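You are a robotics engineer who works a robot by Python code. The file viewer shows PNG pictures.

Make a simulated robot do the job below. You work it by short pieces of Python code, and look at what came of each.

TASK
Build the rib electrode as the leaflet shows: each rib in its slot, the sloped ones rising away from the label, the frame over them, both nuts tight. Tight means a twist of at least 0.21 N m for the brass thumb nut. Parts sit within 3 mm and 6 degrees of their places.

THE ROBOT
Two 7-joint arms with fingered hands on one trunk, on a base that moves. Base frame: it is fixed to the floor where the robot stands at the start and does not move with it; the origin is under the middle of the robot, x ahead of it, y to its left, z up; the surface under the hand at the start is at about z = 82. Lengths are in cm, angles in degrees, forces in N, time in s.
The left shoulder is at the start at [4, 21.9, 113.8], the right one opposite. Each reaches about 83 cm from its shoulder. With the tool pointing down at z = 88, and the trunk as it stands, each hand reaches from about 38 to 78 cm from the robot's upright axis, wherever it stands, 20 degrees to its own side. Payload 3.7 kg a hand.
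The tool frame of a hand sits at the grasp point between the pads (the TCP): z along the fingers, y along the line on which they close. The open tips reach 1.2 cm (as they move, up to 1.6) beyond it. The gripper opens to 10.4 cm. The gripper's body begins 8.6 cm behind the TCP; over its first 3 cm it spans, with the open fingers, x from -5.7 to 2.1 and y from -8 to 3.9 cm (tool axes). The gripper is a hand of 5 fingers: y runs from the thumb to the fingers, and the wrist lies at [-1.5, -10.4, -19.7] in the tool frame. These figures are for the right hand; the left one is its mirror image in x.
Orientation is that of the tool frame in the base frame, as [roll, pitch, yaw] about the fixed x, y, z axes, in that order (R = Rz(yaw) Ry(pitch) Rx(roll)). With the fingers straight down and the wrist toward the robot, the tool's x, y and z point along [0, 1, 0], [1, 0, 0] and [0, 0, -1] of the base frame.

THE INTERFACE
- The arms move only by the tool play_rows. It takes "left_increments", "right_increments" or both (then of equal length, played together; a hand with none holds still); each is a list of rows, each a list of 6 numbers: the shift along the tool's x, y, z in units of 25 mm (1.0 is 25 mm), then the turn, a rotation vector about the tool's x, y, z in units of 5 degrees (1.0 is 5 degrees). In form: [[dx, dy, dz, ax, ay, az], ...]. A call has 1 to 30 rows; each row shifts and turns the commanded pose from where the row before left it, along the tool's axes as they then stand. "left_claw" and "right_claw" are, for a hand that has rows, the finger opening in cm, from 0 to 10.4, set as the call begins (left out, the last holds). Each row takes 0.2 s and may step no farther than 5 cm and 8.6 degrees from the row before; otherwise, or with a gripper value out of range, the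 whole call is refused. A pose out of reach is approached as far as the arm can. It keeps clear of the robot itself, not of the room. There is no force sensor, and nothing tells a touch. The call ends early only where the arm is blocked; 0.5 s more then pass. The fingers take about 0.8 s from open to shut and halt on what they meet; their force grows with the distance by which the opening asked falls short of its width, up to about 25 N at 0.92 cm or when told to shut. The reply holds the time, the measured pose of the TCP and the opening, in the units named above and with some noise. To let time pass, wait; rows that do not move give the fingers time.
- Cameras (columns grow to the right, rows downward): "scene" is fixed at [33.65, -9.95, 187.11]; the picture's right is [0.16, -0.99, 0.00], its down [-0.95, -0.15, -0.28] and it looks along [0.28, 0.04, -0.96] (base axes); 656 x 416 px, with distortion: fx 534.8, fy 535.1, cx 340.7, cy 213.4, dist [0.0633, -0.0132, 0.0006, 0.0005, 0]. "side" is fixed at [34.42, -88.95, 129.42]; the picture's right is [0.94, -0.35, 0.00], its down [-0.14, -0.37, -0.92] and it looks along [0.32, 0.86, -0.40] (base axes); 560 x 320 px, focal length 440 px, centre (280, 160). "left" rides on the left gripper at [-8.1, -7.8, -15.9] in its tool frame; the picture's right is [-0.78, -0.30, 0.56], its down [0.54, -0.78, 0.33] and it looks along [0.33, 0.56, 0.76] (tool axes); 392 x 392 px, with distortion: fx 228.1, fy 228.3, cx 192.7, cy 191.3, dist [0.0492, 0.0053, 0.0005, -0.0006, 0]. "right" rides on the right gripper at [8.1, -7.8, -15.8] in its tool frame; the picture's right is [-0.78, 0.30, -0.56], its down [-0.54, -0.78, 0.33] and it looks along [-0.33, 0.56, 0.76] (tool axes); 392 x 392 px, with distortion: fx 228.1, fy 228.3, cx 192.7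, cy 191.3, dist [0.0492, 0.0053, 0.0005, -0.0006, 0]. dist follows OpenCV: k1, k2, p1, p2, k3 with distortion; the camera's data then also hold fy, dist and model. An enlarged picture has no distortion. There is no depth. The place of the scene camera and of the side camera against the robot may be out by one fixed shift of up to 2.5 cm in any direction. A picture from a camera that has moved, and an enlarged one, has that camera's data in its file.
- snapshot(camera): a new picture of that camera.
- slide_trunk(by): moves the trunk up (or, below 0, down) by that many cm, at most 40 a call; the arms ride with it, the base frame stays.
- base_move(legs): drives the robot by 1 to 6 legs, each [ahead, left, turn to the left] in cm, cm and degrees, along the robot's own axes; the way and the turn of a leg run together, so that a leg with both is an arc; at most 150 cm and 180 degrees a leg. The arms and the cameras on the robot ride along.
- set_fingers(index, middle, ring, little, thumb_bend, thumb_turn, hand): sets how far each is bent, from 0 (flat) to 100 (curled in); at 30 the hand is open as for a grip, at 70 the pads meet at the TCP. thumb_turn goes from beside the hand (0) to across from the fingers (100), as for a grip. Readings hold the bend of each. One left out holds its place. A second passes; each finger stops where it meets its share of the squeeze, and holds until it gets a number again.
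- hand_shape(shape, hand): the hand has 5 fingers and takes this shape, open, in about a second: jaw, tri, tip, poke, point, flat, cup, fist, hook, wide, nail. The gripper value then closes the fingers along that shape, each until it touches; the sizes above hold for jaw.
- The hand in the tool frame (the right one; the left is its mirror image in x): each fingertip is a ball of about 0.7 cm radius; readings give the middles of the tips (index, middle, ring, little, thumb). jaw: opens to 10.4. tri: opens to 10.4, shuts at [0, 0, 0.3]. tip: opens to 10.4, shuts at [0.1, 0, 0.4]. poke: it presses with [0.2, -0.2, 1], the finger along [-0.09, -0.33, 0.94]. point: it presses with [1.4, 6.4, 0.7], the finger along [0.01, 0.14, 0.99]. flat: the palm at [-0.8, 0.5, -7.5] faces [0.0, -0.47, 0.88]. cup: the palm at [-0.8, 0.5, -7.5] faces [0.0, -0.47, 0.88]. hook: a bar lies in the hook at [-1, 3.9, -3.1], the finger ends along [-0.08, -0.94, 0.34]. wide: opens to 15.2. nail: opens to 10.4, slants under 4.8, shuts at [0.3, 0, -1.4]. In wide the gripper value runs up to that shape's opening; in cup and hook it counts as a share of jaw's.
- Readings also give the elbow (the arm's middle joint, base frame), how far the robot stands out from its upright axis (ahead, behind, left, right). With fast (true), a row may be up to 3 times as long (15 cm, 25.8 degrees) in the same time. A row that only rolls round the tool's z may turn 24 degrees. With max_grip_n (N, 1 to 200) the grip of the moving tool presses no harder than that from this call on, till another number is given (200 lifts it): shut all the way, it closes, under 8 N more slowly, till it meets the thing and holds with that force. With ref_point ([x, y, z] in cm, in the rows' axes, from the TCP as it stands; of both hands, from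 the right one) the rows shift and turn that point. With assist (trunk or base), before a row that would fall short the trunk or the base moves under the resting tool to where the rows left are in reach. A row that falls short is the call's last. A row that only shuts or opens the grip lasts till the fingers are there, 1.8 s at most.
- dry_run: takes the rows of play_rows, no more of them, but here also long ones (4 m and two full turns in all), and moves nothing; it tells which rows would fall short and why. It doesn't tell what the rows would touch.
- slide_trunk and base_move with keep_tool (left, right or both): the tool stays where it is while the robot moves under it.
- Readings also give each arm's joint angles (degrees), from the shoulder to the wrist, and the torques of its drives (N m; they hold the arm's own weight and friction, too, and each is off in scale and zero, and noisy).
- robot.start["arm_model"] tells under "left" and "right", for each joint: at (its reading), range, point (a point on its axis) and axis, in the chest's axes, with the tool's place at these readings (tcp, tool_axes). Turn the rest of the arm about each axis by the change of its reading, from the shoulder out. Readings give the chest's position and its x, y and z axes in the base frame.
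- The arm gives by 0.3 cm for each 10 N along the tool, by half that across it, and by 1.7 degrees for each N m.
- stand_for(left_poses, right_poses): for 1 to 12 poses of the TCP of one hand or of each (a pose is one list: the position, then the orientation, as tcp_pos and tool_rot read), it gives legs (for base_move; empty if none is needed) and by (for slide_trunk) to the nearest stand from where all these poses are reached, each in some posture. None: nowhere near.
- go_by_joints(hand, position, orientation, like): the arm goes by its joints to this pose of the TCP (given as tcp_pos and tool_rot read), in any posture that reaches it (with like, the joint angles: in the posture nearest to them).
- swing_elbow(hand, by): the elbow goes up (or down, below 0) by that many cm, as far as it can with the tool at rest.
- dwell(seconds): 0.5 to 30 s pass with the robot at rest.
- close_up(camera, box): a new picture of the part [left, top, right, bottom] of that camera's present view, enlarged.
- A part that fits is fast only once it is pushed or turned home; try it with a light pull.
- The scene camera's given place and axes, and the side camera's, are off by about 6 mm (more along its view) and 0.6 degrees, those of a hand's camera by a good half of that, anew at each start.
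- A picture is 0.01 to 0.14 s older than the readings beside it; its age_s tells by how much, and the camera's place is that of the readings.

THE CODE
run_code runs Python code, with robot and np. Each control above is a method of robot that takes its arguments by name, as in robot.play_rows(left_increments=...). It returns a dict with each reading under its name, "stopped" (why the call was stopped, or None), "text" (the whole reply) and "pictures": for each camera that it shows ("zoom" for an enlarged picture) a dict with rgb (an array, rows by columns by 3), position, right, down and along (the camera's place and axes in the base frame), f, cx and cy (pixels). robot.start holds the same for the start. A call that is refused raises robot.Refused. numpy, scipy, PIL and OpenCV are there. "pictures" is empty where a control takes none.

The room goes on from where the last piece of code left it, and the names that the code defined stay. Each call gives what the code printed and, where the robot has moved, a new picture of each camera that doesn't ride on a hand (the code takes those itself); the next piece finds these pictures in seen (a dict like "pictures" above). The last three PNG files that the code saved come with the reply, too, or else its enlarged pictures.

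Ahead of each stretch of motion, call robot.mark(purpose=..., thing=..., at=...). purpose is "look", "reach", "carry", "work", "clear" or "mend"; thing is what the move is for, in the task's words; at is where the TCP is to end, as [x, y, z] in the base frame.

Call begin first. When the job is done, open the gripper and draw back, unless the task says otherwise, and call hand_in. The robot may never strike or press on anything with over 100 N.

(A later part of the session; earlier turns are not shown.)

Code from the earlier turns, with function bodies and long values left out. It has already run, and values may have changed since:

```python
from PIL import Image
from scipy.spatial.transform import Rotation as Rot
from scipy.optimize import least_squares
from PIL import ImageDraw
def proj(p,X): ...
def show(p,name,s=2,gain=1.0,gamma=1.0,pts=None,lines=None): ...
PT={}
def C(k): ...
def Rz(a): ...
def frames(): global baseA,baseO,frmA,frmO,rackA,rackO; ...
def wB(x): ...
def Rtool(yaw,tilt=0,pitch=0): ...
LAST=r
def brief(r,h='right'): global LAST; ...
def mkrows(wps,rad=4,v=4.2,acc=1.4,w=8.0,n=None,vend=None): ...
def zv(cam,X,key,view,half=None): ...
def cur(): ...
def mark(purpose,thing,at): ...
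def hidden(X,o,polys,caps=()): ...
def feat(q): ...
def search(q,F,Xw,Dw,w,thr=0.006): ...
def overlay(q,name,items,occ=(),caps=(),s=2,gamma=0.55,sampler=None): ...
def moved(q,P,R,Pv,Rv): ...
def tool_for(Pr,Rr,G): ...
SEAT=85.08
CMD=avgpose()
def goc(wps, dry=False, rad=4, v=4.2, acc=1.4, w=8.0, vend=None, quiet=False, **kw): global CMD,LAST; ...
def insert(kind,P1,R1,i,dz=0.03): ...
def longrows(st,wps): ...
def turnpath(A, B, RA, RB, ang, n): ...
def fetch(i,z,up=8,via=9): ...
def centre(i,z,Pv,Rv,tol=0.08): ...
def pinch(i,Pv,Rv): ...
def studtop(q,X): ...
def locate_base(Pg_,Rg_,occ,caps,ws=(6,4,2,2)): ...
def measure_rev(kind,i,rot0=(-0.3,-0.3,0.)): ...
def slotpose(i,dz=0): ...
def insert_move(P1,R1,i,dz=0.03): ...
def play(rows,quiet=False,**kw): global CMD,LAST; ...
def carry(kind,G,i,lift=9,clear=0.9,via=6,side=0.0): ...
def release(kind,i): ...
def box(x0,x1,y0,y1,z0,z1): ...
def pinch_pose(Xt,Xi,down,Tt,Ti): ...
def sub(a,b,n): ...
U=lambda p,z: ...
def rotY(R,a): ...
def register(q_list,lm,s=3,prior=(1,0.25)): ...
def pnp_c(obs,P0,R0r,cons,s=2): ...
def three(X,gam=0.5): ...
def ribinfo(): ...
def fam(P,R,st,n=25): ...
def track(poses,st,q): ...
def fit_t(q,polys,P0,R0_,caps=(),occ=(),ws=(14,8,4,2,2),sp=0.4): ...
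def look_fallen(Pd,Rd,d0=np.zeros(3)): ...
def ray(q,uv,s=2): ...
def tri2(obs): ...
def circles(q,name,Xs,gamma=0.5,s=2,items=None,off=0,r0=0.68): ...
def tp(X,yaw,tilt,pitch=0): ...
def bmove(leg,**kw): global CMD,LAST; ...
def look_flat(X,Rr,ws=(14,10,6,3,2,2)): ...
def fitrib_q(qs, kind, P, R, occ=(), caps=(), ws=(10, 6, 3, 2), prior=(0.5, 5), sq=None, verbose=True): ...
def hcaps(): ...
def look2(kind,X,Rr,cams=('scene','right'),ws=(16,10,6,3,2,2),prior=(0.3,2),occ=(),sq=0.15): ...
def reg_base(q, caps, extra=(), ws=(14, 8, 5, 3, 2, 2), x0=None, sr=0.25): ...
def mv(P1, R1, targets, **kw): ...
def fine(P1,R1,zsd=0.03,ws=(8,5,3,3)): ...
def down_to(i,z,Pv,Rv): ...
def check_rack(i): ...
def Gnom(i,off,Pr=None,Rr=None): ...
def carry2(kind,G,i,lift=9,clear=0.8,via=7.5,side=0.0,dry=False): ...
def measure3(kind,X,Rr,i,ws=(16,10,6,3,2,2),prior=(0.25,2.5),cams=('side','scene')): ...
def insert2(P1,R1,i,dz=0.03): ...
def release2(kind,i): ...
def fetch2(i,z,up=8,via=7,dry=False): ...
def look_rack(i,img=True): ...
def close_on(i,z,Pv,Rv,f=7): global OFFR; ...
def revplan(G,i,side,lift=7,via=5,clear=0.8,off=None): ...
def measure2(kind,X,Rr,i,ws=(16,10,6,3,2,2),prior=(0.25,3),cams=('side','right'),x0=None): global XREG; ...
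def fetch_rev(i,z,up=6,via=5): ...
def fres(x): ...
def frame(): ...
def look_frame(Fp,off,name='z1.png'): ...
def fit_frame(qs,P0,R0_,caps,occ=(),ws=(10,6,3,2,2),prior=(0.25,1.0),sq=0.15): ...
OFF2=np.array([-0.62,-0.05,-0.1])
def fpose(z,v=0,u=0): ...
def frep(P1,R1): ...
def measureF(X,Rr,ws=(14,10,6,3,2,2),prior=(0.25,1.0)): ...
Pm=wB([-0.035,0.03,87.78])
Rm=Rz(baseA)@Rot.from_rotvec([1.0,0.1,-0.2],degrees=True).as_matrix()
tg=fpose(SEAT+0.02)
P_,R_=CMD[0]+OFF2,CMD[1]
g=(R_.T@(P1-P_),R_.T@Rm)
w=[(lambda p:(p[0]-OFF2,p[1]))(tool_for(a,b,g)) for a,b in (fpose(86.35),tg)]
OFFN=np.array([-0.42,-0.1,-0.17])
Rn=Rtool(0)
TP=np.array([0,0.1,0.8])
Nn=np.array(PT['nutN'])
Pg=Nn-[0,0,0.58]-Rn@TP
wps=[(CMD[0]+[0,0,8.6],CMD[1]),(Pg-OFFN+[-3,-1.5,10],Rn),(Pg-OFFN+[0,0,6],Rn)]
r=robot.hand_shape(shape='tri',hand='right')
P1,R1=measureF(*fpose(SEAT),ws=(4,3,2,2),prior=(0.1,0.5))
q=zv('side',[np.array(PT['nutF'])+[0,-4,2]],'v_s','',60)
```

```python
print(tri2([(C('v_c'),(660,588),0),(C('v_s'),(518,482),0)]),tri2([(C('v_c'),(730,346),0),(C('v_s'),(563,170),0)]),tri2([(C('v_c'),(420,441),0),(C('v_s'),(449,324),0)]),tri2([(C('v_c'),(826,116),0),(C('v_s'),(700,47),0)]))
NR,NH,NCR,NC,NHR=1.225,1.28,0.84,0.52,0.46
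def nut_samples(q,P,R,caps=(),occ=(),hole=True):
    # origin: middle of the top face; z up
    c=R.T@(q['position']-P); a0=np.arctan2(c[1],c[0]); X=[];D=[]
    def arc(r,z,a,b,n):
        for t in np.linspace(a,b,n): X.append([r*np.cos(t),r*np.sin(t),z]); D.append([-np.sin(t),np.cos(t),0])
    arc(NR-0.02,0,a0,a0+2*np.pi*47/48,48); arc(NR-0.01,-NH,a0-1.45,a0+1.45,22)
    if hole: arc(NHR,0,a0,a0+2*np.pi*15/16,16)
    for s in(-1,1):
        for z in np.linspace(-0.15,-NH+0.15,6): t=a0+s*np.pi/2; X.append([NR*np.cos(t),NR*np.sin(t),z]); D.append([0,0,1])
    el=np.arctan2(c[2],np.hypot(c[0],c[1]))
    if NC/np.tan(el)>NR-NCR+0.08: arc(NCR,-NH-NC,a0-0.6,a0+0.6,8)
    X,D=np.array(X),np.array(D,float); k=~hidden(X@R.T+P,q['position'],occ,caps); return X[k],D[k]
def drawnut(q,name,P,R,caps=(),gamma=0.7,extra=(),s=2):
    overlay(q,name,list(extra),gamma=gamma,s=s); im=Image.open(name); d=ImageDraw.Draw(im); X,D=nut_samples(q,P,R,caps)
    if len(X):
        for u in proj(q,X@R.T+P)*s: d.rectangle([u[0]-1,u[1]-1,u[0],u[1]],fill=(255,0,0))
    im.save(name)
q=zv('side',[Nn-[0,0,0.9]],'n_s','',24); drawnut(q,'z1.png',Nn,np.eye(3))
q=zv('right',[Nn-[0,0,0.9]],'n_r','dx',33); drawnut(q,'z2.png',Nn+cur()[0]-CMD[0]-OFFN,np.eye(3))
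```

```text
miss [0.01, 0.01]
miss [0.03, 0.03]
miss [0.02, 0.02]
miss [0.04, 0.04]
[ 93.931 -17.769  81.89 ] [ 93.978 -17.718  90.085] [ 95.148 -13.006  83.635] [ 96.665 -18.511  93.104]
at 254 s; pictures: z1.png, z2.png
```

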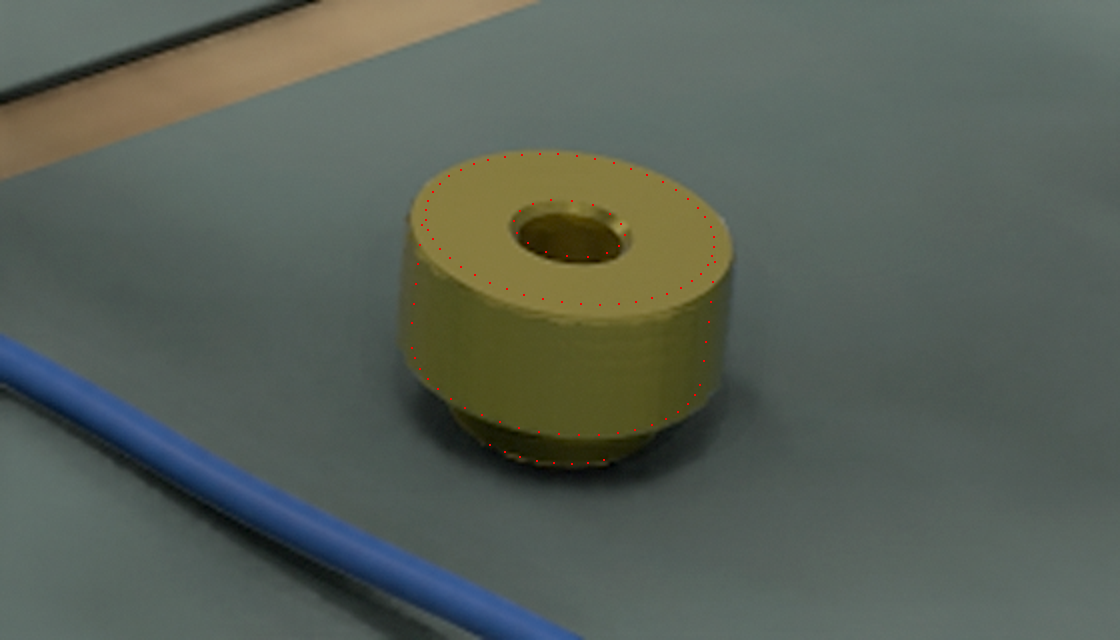

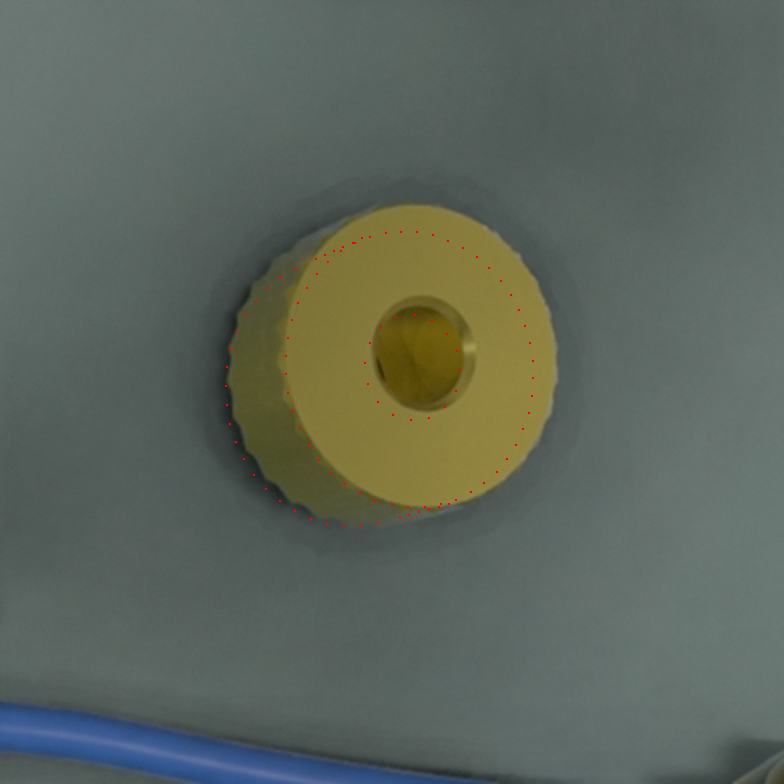

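```python
NR,NH,NCR,NC,NHR=1.35,1.2,0.9,0.58,0.5
def fit_nut(qs,P0,R0_,caps=(),occ=(),ws=(12,8,4,2,2),prior=(0.25,1.0),sq=0.15,hole=True):
    Fs=[feat(q) for q in qs]; sp=np.r_[np.broadcast_to(prior[0],3),np.broadcast_to(prior[1],2)]; x=np.zeros(8); hs=[q.get('cam')=='right' for q in qs]
    def ps(x): return P0+x[:3],R0_@Rot.from_rotvec(np.radians([x[3],x[4],0])).as_matrix()
    for w in ws:
        P,R=ps(x); M=[]
        for q,F,h in zip(qs,Fs,hs):
            X,D=nut_samples(q,P+h*x[5:],R,caps,occ,hole and w<=4)
            if len(X)==0: continue
            m,n,ok,g=search(q,F,X@R.T+P+h*x[5:],D@R.T,w); M.append((q,X[ok],m[ok],n[ok],np.minimum(1,g[ok]/0.02)**0.5,h))
        fs=max(0.6,w/4)
        def raw(x):
            P,R=ps(x); return np.concatenate([((proj(q,X@R.T+P+h*x[5:])-m)*n).sum(1)*W for q,X,m,n,W,h in M if len(X)])
        s=least_squares(lambda x:(lambda r:np.r_[0.5*np.sign(r)*fs*np.sqrt(np.log1p((r/fs)**2)),x[:5]/sp,x[5:]/sq])(raw(x)),x); x=s.x
    r=raw(x); print('nut n',[len(m[1]) for m in M],'med',np.median(np.abs(r)).round(2),'d',x,'sd',np.sqrt(np.diag(np.linalg.inv(s.jac.T@s.jac)))[:5])
    return ps(x)+(x[5:],)
P,R=cur(); d0=P-CMD[0]-OFFN
qs_=zv('side',[Nn-[0,0,0.9]],'n_s','',47); qr=moved(zv('right',[Nn-[0,0,0.9]],'n_r','dx',40),P,R,P-d0,R); qr['cam']='right'
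N1,RN,dh=fit_nut([qs_,qr],Nn,np.eye(3),prior=((0.06,0.06,0.02),0.1),sq=0.15,ws=(16,12,8,4,2,2))
OFFN=P-d0-dh-CMD[0]; print(N1,OFFN); drawnut(qs_,'z3.png',N1,RN)
Pg=N1-[0,0,0.58]-Rn@TP
r=goc([(Pg-OFFN+[0,0,3],Rn),(Pg-OFFN,Rn)],rad=1.5,v=1.3,acc=0.7,vend=0.4,right_claw=4.0); print(r['right_fingertips'])
def look_nut(N,RN,off,cams=('side','right'),prior=((0.06,0.06,0.02),0.1),sq=0.15,ws=(14,10,6,3,2,2),occ=(),hole=True):
    P,R,caps,big=hcaps(); d0=P-CMD[0]-off; t=np.array(LAST['right_fingertips']); m=t[1]
    caps=caps[:6]+caps[7:9]+caps[10:]+[(P+R@(m+[0,-0.1,0.42]),P+R@(m+[0,0.8,-1.2]),0.8),(P+R@(m+[0,0.8,-1.2]),P+R@[-1,4.2,-4],1.1)]; caps=[(a-d0,b-d0,r_) for a,b,r_ in caps]; qs=[]
    for c in cams:
        q=zv(c,[N-[0,0,0.9]],'n_'+c,'dx',{'side':47,'scene':55,'right':45}[c])
        if c=='right': q=moved(q,P,R,P-d0,R); q['cam']='right'
        qs.append(q)
    N2,R2,dh=fit_nut(qs,N,RN,caps=caps,occ=occ,prior=prior,sq=sq,ws=ws,hole=hole); Pv=P-d0-dh
    for n,(c,q) in enumerate(zip(cams,qs)): drawnut(q,'z%d.png'%(n+1),N2+(c=='right')*dh,R2,caps,s=2)
    print('vis-cmd',Pv-CMD[0],'nut top in tool',R.T@(N2-Pv),'axis in tool',R.T@R2[:,2],'balls',[np.round(R.T@(Pv+R@(t[k]+[0.03,0.03,0.42])-N2),2) for k in (0,1,4)])
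    return N2,R2,Pv,R
N1,RN,Pv,Rv=look_nut(N1,RN,OFFN)
```

```text
nut n [104, 98] med 0.22 d [-0.004 -0.036 -0.008 -0.002 -0.003  0.16  -0.004  0.037] sd [0.021 0.026 0.017 0.099 0.099]
[ 77.738 -24.009  83.632] [-0.58  -0.096 -0.207]
t 259.2 stopped None | pos [77.88, -24.08, 83.92] rot [-179.8, 0.4, 89.9] w 3.91 tri [55.0, 55.0, 95.0, 96.0, 55.0, 100.0]
 tips [0.9, 2.76, 0.36] [-0.02, -2.78, 0.33] mid [-0.91, 2.7, 0.47] q [82.3, 58.2, -111.1, 101.3, -141.5, 49.7, -100.6] elbow [51.17, -45.92, 117.05]
 tau [12.65, 0.57, 6.17, 0.19, -0.57, -0.2, -0.05] base [21.17, -2.67, 9.8] chest [21.43, -2.58, 120.14]
7 rows; cam-cmd [-0.373 -0.031 -0.006] read-cmd [-0.338 -0.167 -0.139] [-0.4    0.2   -0.101]
[[0.9, 2.76, 0.36], [-0.91, 2.7, 0.47], [-2.55, -0.68, -5.52], [-3.72, -0.82, -6.21], [-0.02, -2.78, 0.33]]
nut n [106, 88] med 0.18 d [ 0.003  0.002 -0.004  0.001  0.001 -0.068  0.113 -0.157] sd [0.02  0.026 0.017 0.099 0.099]
vis-cmd [-0.512 -0.209 -0.05 ] nut top in tool [0.119 0.036 0.379] axis in tool [-0.01  -0.003 -1.   ] balls [array([0.81, 2.75, 0.4 ]), array([-1.  ,  2.69,  0.51]), array([-0.11, -2.79,  0.37])]
at 259 s; pictures: scene, side, z3.png, z1.png, z2.png
```

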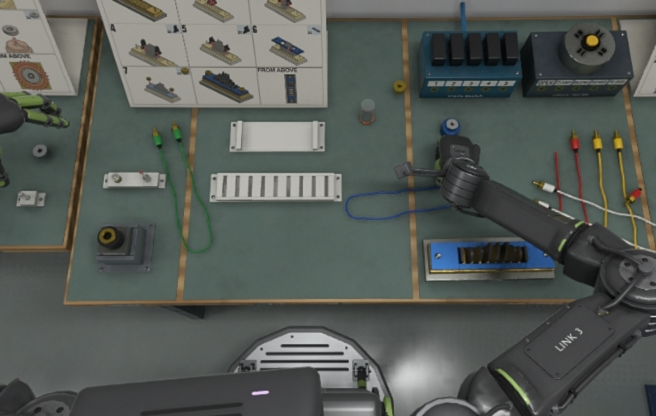

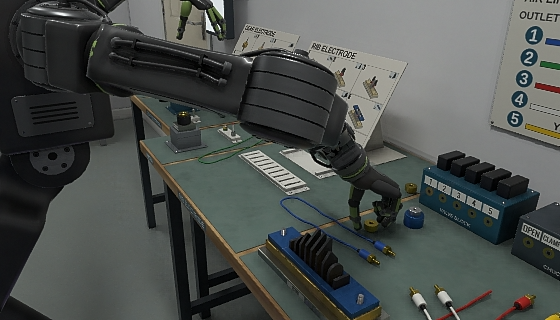

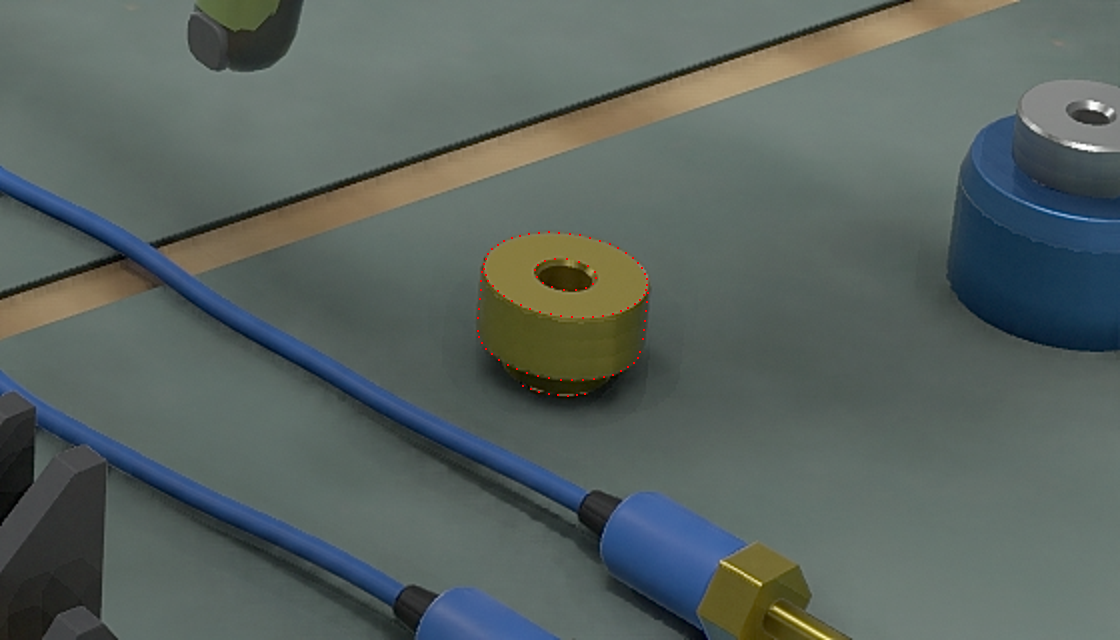

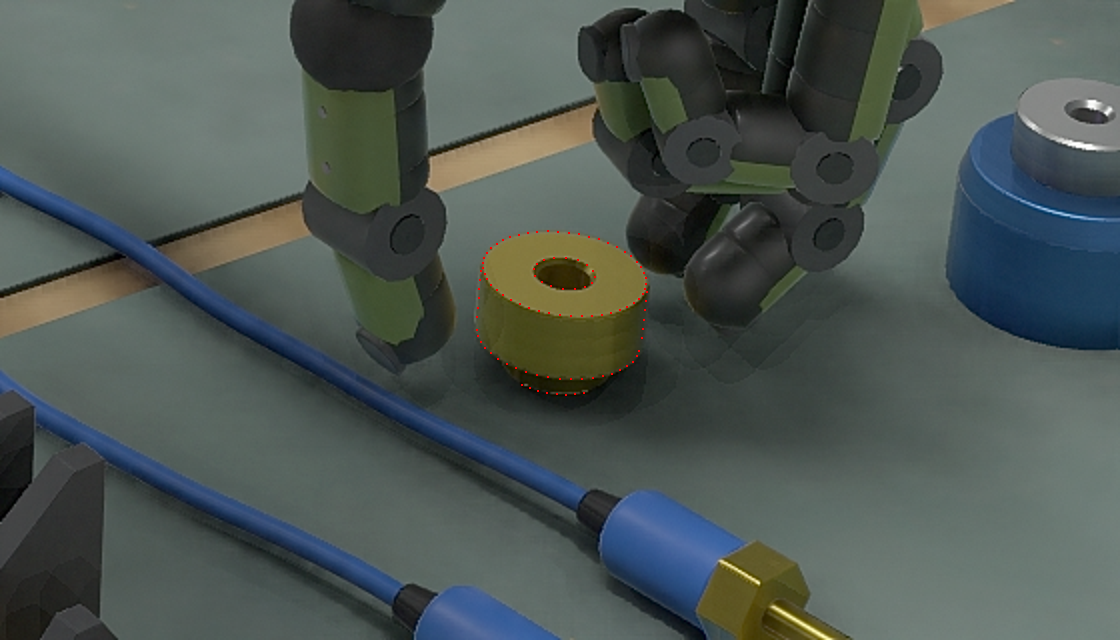

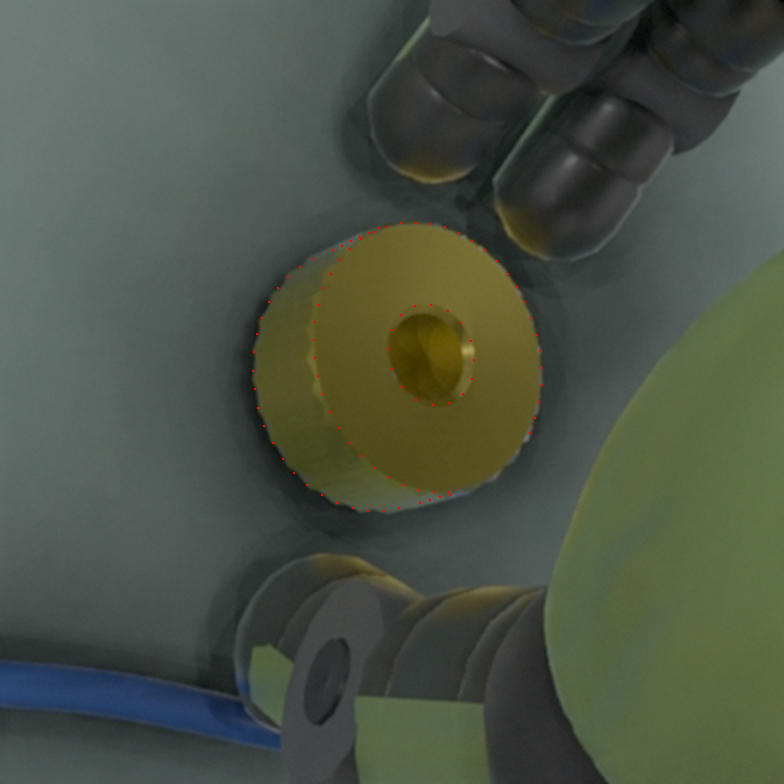

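```python
d=Rv@(Rv.T@(N1-Pv)-np.array([0.02,0.14,0.22])); OFFN=Pv-CMD[0]
play(mkrows([CMD,(CMD[0]+d,CMD[1])],n=1),quiet=True)
r=play([[0]*6]*2,right_claw=0,max_grip_n=8); print(r['right_fingertips'])
N1,RN,Pv,Rv=look_nut(N1,RN,OFFN,prior=((0.15,0.15,0.03),1.5))
Sx=np.array(PT['studR'])
print(robot.dry_run(right_increments=longrows(CMD,[U(CMD,9),(Sx+[0.5,0,6],CMD[1]),(Sx+[0.5,0,1.7],CMD[1])]+turnpath(Sx+[0.5,0,1.7],Sx+[0.5,0,0.9],CMD[1],Rz(-230)@CMD[1],-230,23)))['text'])
```

```text
t 261.6 stopped None | pos [77.86, -23.88, 83.84] rot [-179.8, 0.4, 89.9] w 2.17 tri [62.0, 61.0, 100.0, 100.0, 62.0, 100.0]
 tips [0.81, 1.76, 0.41] [-0.05, -1.81, 0.26] mid [-0.77, 1.87, 0.43] q [82.0, 58.0, -111.0, 101.3, -141.8, 49.7, -100.2] elbow [51.05, -45.86, 116.95]
 tau [12.25, 0.15, 6.26, -0.13, -0.58, -0.19, -0.03] base [21.17, -2.67, 9.8] chest [21.43, -2.58, 120.14]
[[0.81, 1.76, 0.41], [-0.77, 1.87, 0.43], [-2.5, -0.64, -6.28], [-3.64, -0.74, -6.74], [-0.05, -1.81, 0.26]]
nut n [75, 65] med 0.18 d [-0.127  0.011 -0.002  0.271  0.239 -0.038 -0.042 -0.022] sd [0.031 0.039 0.027 0.589 0.695]
vis-cmd [-0.474 -0.167 -0.027] nut top in tool [-0.011 -0.024  0.245] axis in tool [-0.014  0.    -1.   ] balls [array([0.85, 1.81, 0.58]), array([-0.73,  1.92,  0.6 ]), array([-0.01, -1.76,  0.43])]
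every row is in reach
right fingertips at the last pose, as now bent (base frame): [[61.1, -44.6, 87.9], [62.3, -43.4, 87.9], [65.3, -44.3, 94.6], [66.1, -43.6, 95.1], [64.1, -46.8, 88.0]]
at 262 s; pictures: scene, side, z1.png, z2.png
```

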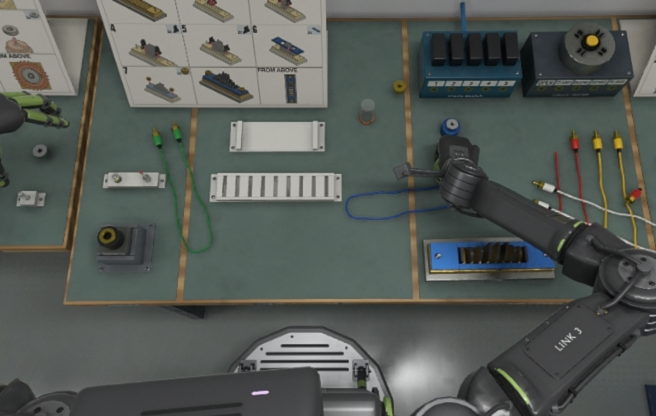

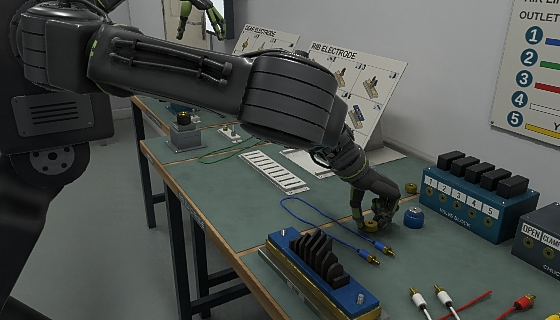

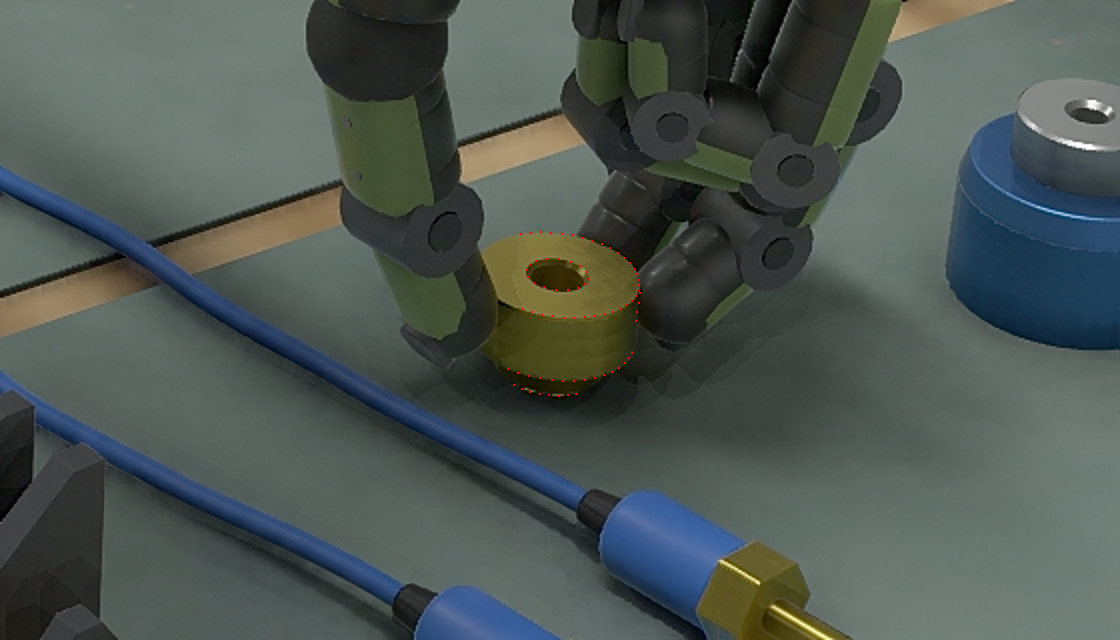

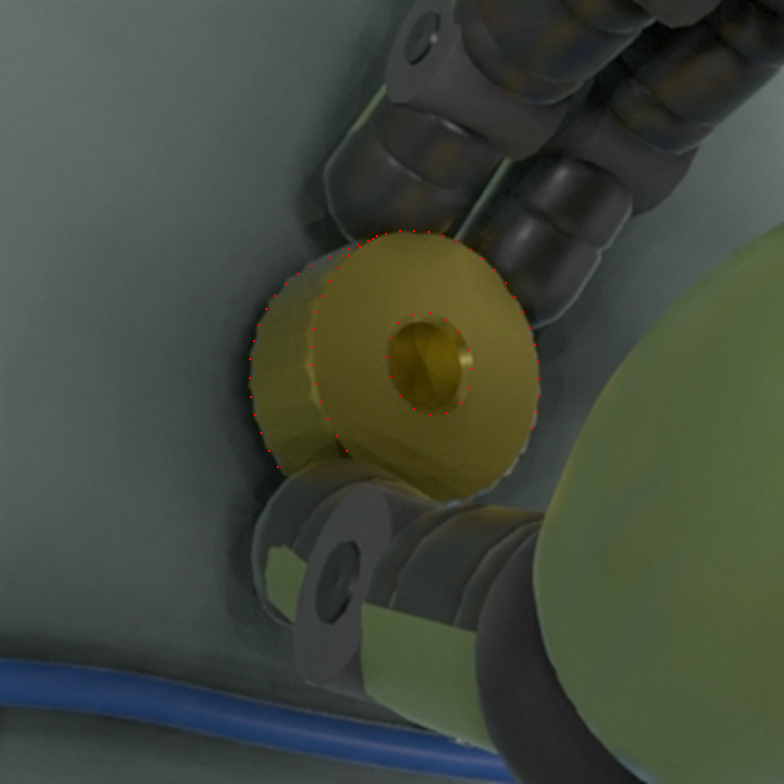

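```python
GN=np.array([-0.01,-0.02,0.245]); NT=1.78
OFFS=np.array([-0.58,-0.08,0.05])
Rs=Rtool(0); Nh=Sx+[0,0,NT+0.6]; Ph=Nh-Rs@GN-OFFS
mark('carry','brass thumb nut',Sx+[0,0,NT-0.2])
r=goc([(CMD[0]+[0,0,6.5],Rs),(Ph+[3,-0.2,3.2],Rs),(Ph+[0,0,1.6],Rs),(Ph,Rs)],rad=[3,2,0.8],acc=1.0,vend=0.5)
N1,RN,Pv,Rv=look_nut(Nh,np.eye(3),OFFS,cams=('side','right'),prior=(0.25,1.0),sq=0.1,ws=(18,14,10,6,3,2,2))
print('nut bottom vs stud',N1+RN@[0,0,-NT]-Sx)
q=zv('scene',[Nh],'t1','',55); drawnut(q,'z3.png',N1,RN)
```

```text
t 264.7 stopped None | pos [63.07, -45.27, 89.8] rot [-179.9, 0.3, 90.0] w 2.17 tri [62.0, 61.0, 100.0, 100.0, 62.0, 100.0]
 tips [0.81, 1.76, 0.41] [-0.05, -1.81, 0.26] mid [-0.77, 1.87, 0.43] q [92.5, 108.3, -113.0, 118.5, -122.1, 39.6, -145.8] elbow [26.26, -55.07, 119.02]
 tau [2.36, -1.61, 6.59, 0.39, -0.3, -0.75, 0.01] base [21.17, -2.67, 9.8] chest [21.31, -2.73, 120.04]
14 rows; cam-cmd [-0.3   -0.022  0.249] read-cmd [-0.253 -0.1    0.029] [-0.3  0.1 -0. ]
nut n [56, 60] med 0.43 d [ 0.104 -0.014  0.1    0.664  0.063 -0.112 -0.017 -0.087] sd [0.047 0.065 0.063 0.564 0.702]
vis-cmd [-0.468 -0.063  0.137] nut top in tool [-0.038 -0.027  0.232] axis in tool [-0.02  -0.002 -1.   ] balls [array([0.88, 1.82, 0.6 ]), array([-0.7 ,  1.93,  0.62]), array([ 0.02, -1.75,  0.45])]
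nut bottom vs stud [0.102 0.007 0.7  ]
at 265 s; pictures: scene, side, z1.png, z2.png, z3.png
```

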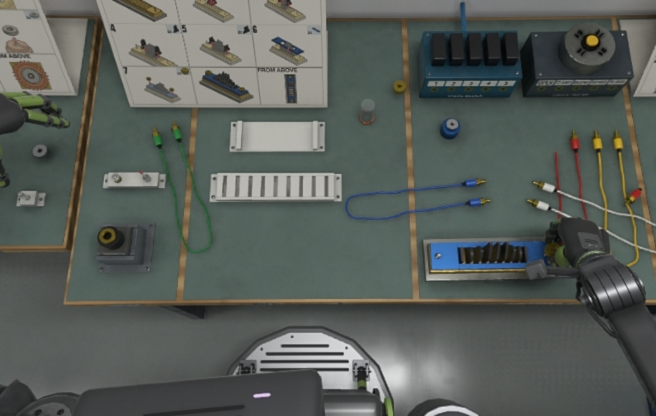

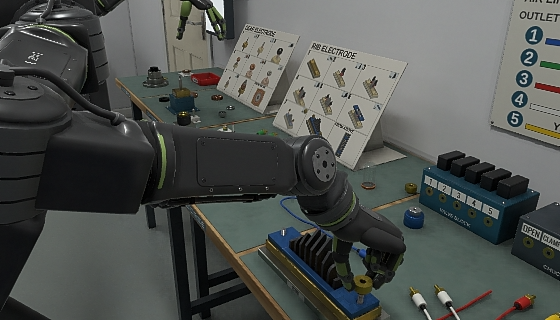

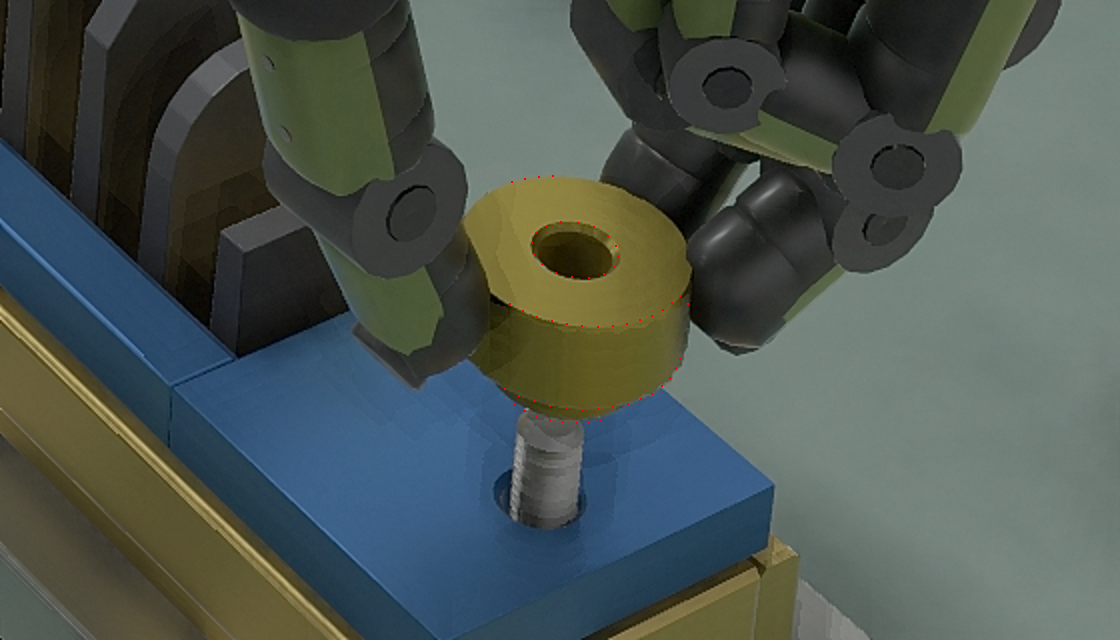

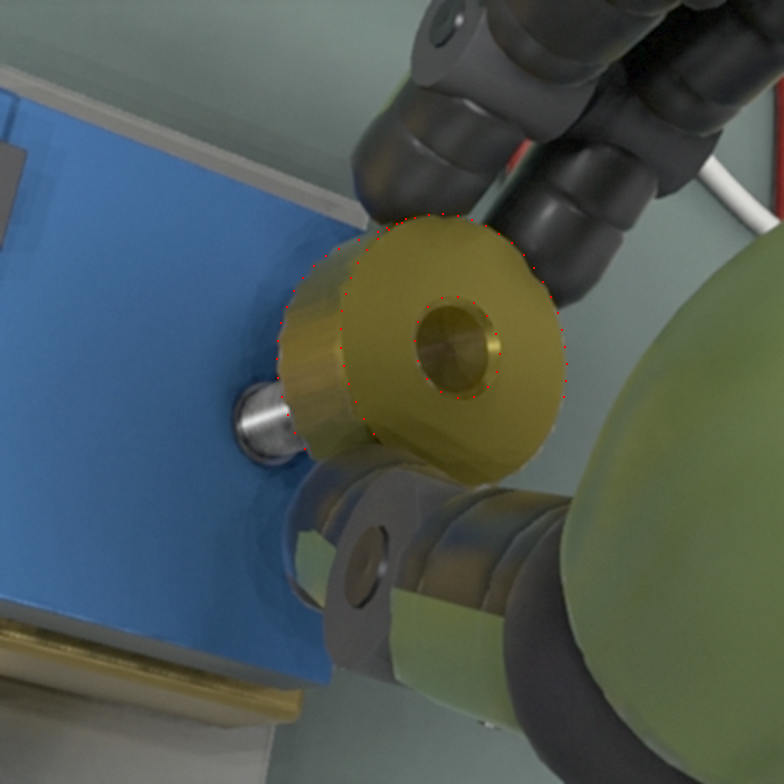

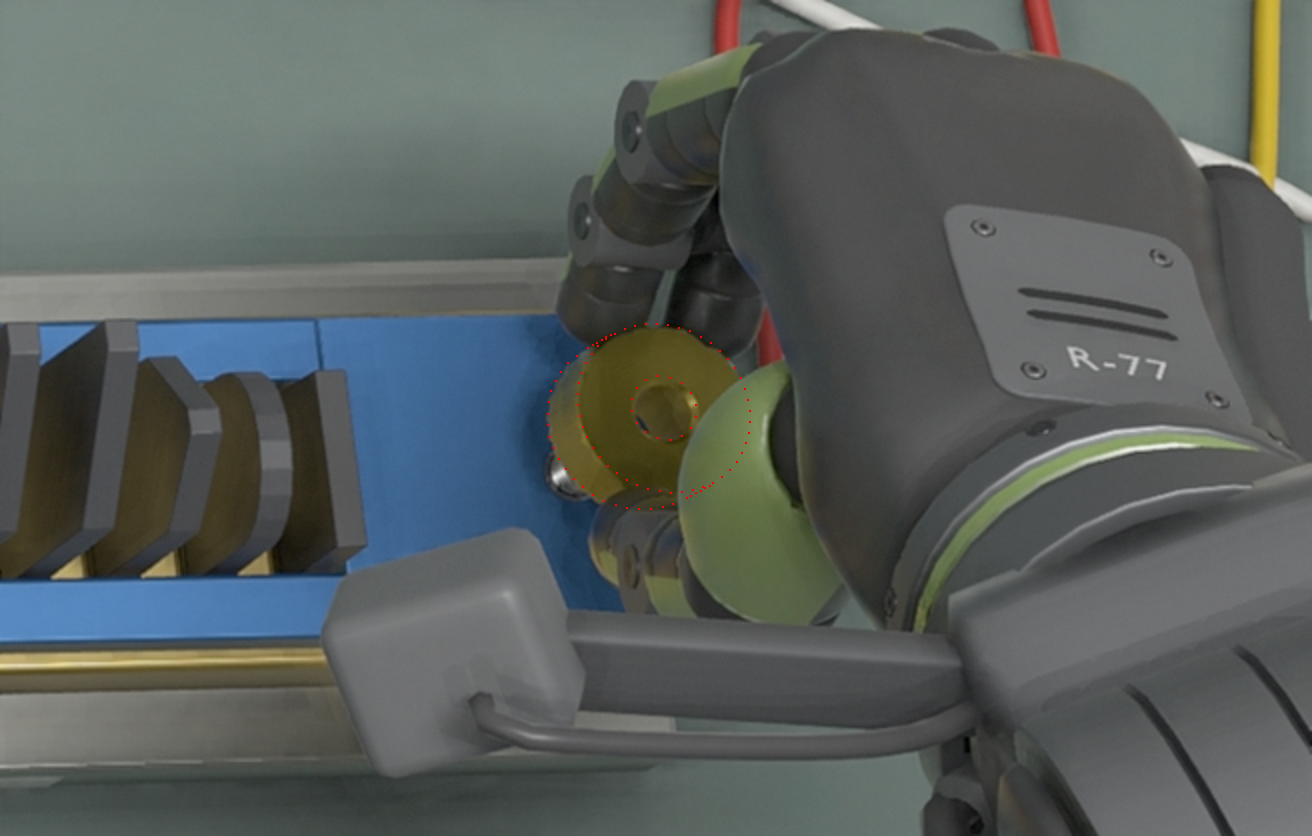

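```python
off=np.array([-0.47,-0.06,0.14])
N1,RN,Pv,Rv=look_nut(N1,RN,off,cams=('side','right','scene'))
print(N1, N1-RN[:,2]*NT-Sx, Sx)
```

```text
nut n [59, 62, 63] med 0.47 d [-0.012 -0.005  0.005  0.005  0.002  0.033 -0.012 -0.05 ] sd [0.015 0.011 0.012 0.099 0.099]
vis-cmd [-0.503 -0.048  0.19 ] nut top in tool [-0.058 -0.005  0.281] axis in tool [-0.02  -0.002 -1.   ] balls [array([0.9 , 1.79, 0.55]), array([-0.68,  1.9 ,  0.57]), array([ 0.04, -1.78,  0.4 ])]
[ 62.814 -45.279  89.681] [0.09  0.003 0.705] [ 62.723 -45.26   87.196]
at 265 s; pictures: z1.png, z2.png, z3.png
```

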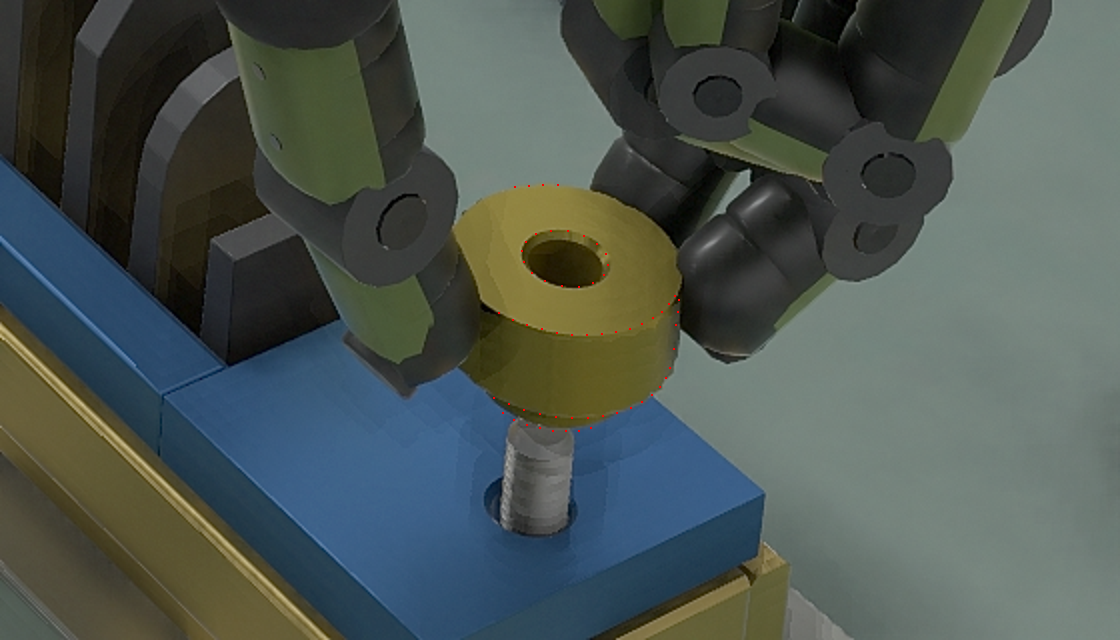

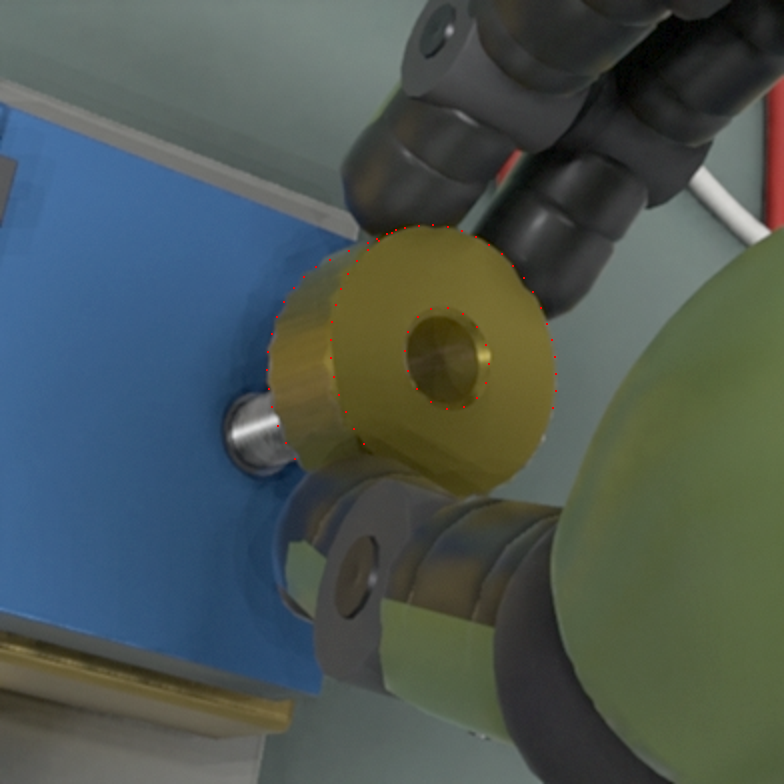

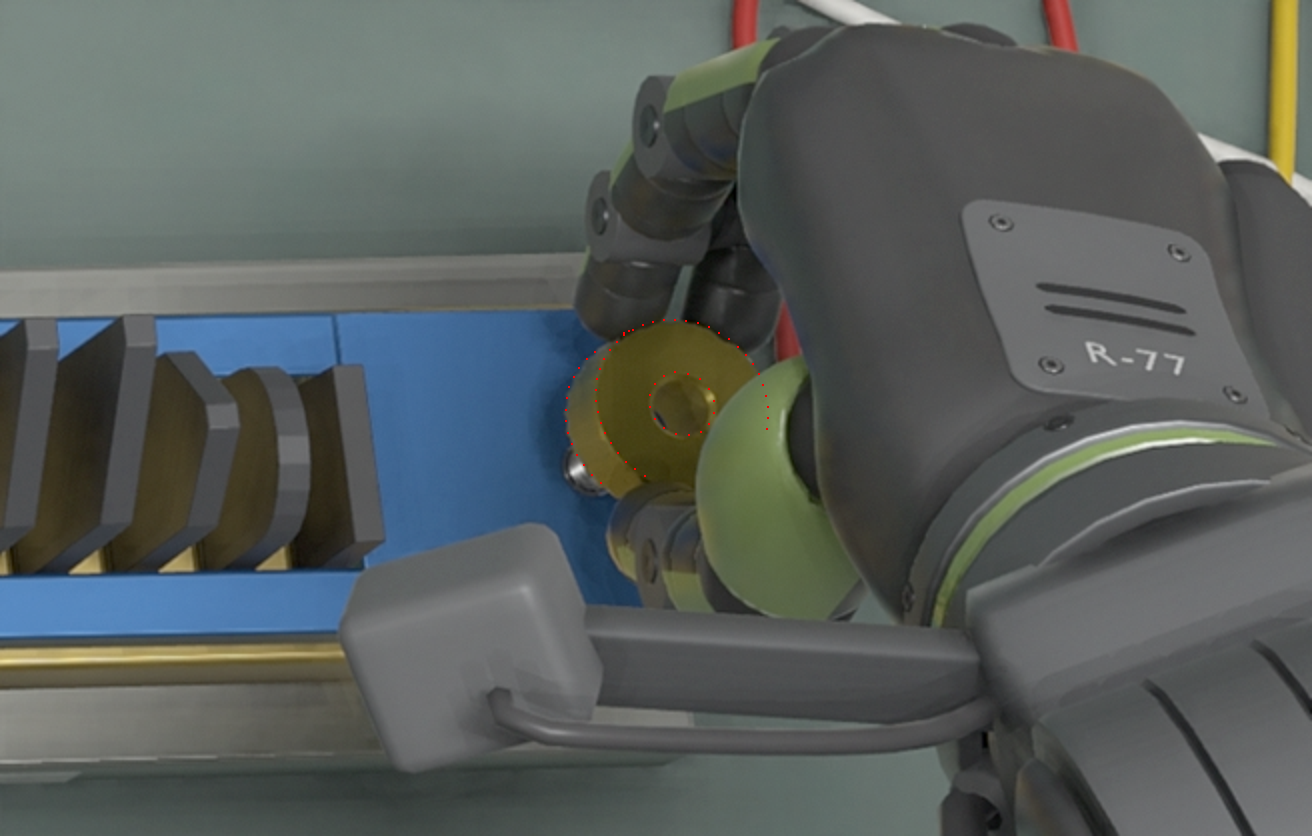

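```python
T=(CMD[0]+[-0.09,0,-0.88],CMD[1])
mark('carry','brass thumb nut',T[0])
r=goc([(CMD[0]+[-0.09,0,-0.3],CMD[1]),T],v=0.3,acc=0.2,rad=0.2)
N2,RN2,Pv,Rv=look_nut(N1+[-0.09,0,-0.85],RN,off,cams=('side','scene','right'),prior=((0.1,0.1,0.15),1.0))
print(N2, N2-RN2[:,2]*NT-Sx, RN2[:,2])
```

```text
t 265.9 stopped None | pos [63.03, -45.28, 89.09] rot [-179.9, 0.4, 90.0] w 2.14 tri [61.0, 61.0, 100.0, 100.0, 62.0, 100.0]
 tips [0.9, 1.86, 0.38] [0.04, -1.76, 0.32] mid [-0.91, 1.87, 0.45] q [92.0, 107.8, -114.4, 118.0, -123.7, 38.0, -144.5] elbow [26.33, -55.34, 119.01]
 tau [2.38, -1.66, 6.3, 0.28, -0.29, -0.77, 0.0] base [21.17, -2.67, 9.8] chest [21.28, -2.73, 120.05]
4 rows; cam-cmd [-0.274 -0.007  0.23 ] read-cmd [-0.203 -0.11   0.199] [-0.4  0.1 -0. ]
nut n [56, 62, 60] med 0.43 d [ 0.008 -0.019  0.012 -0.232  0.396  0.039  0.05  -0.073] sd [0.015 0.011 0.014 0.524 0.664]
vis-cmd [-0.509 -0.11   0.213] nut top in tool [-0.015  0.01   0.262] axis in tool [-0.017  0.005 -1.   ] balls [array([0.94, 1.88, 0.54]), array([-0.87,  1.89,  0.61]), array([ 0.08, -1.74,  0.48])]
[ 62.732 -45.298  88.843] [-0.005 -0.024 -0.134] [ 0.008 -0.008  1.   ]
at 266 s; pictures: scene, side, z1.png, z2.png, z3.png
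```

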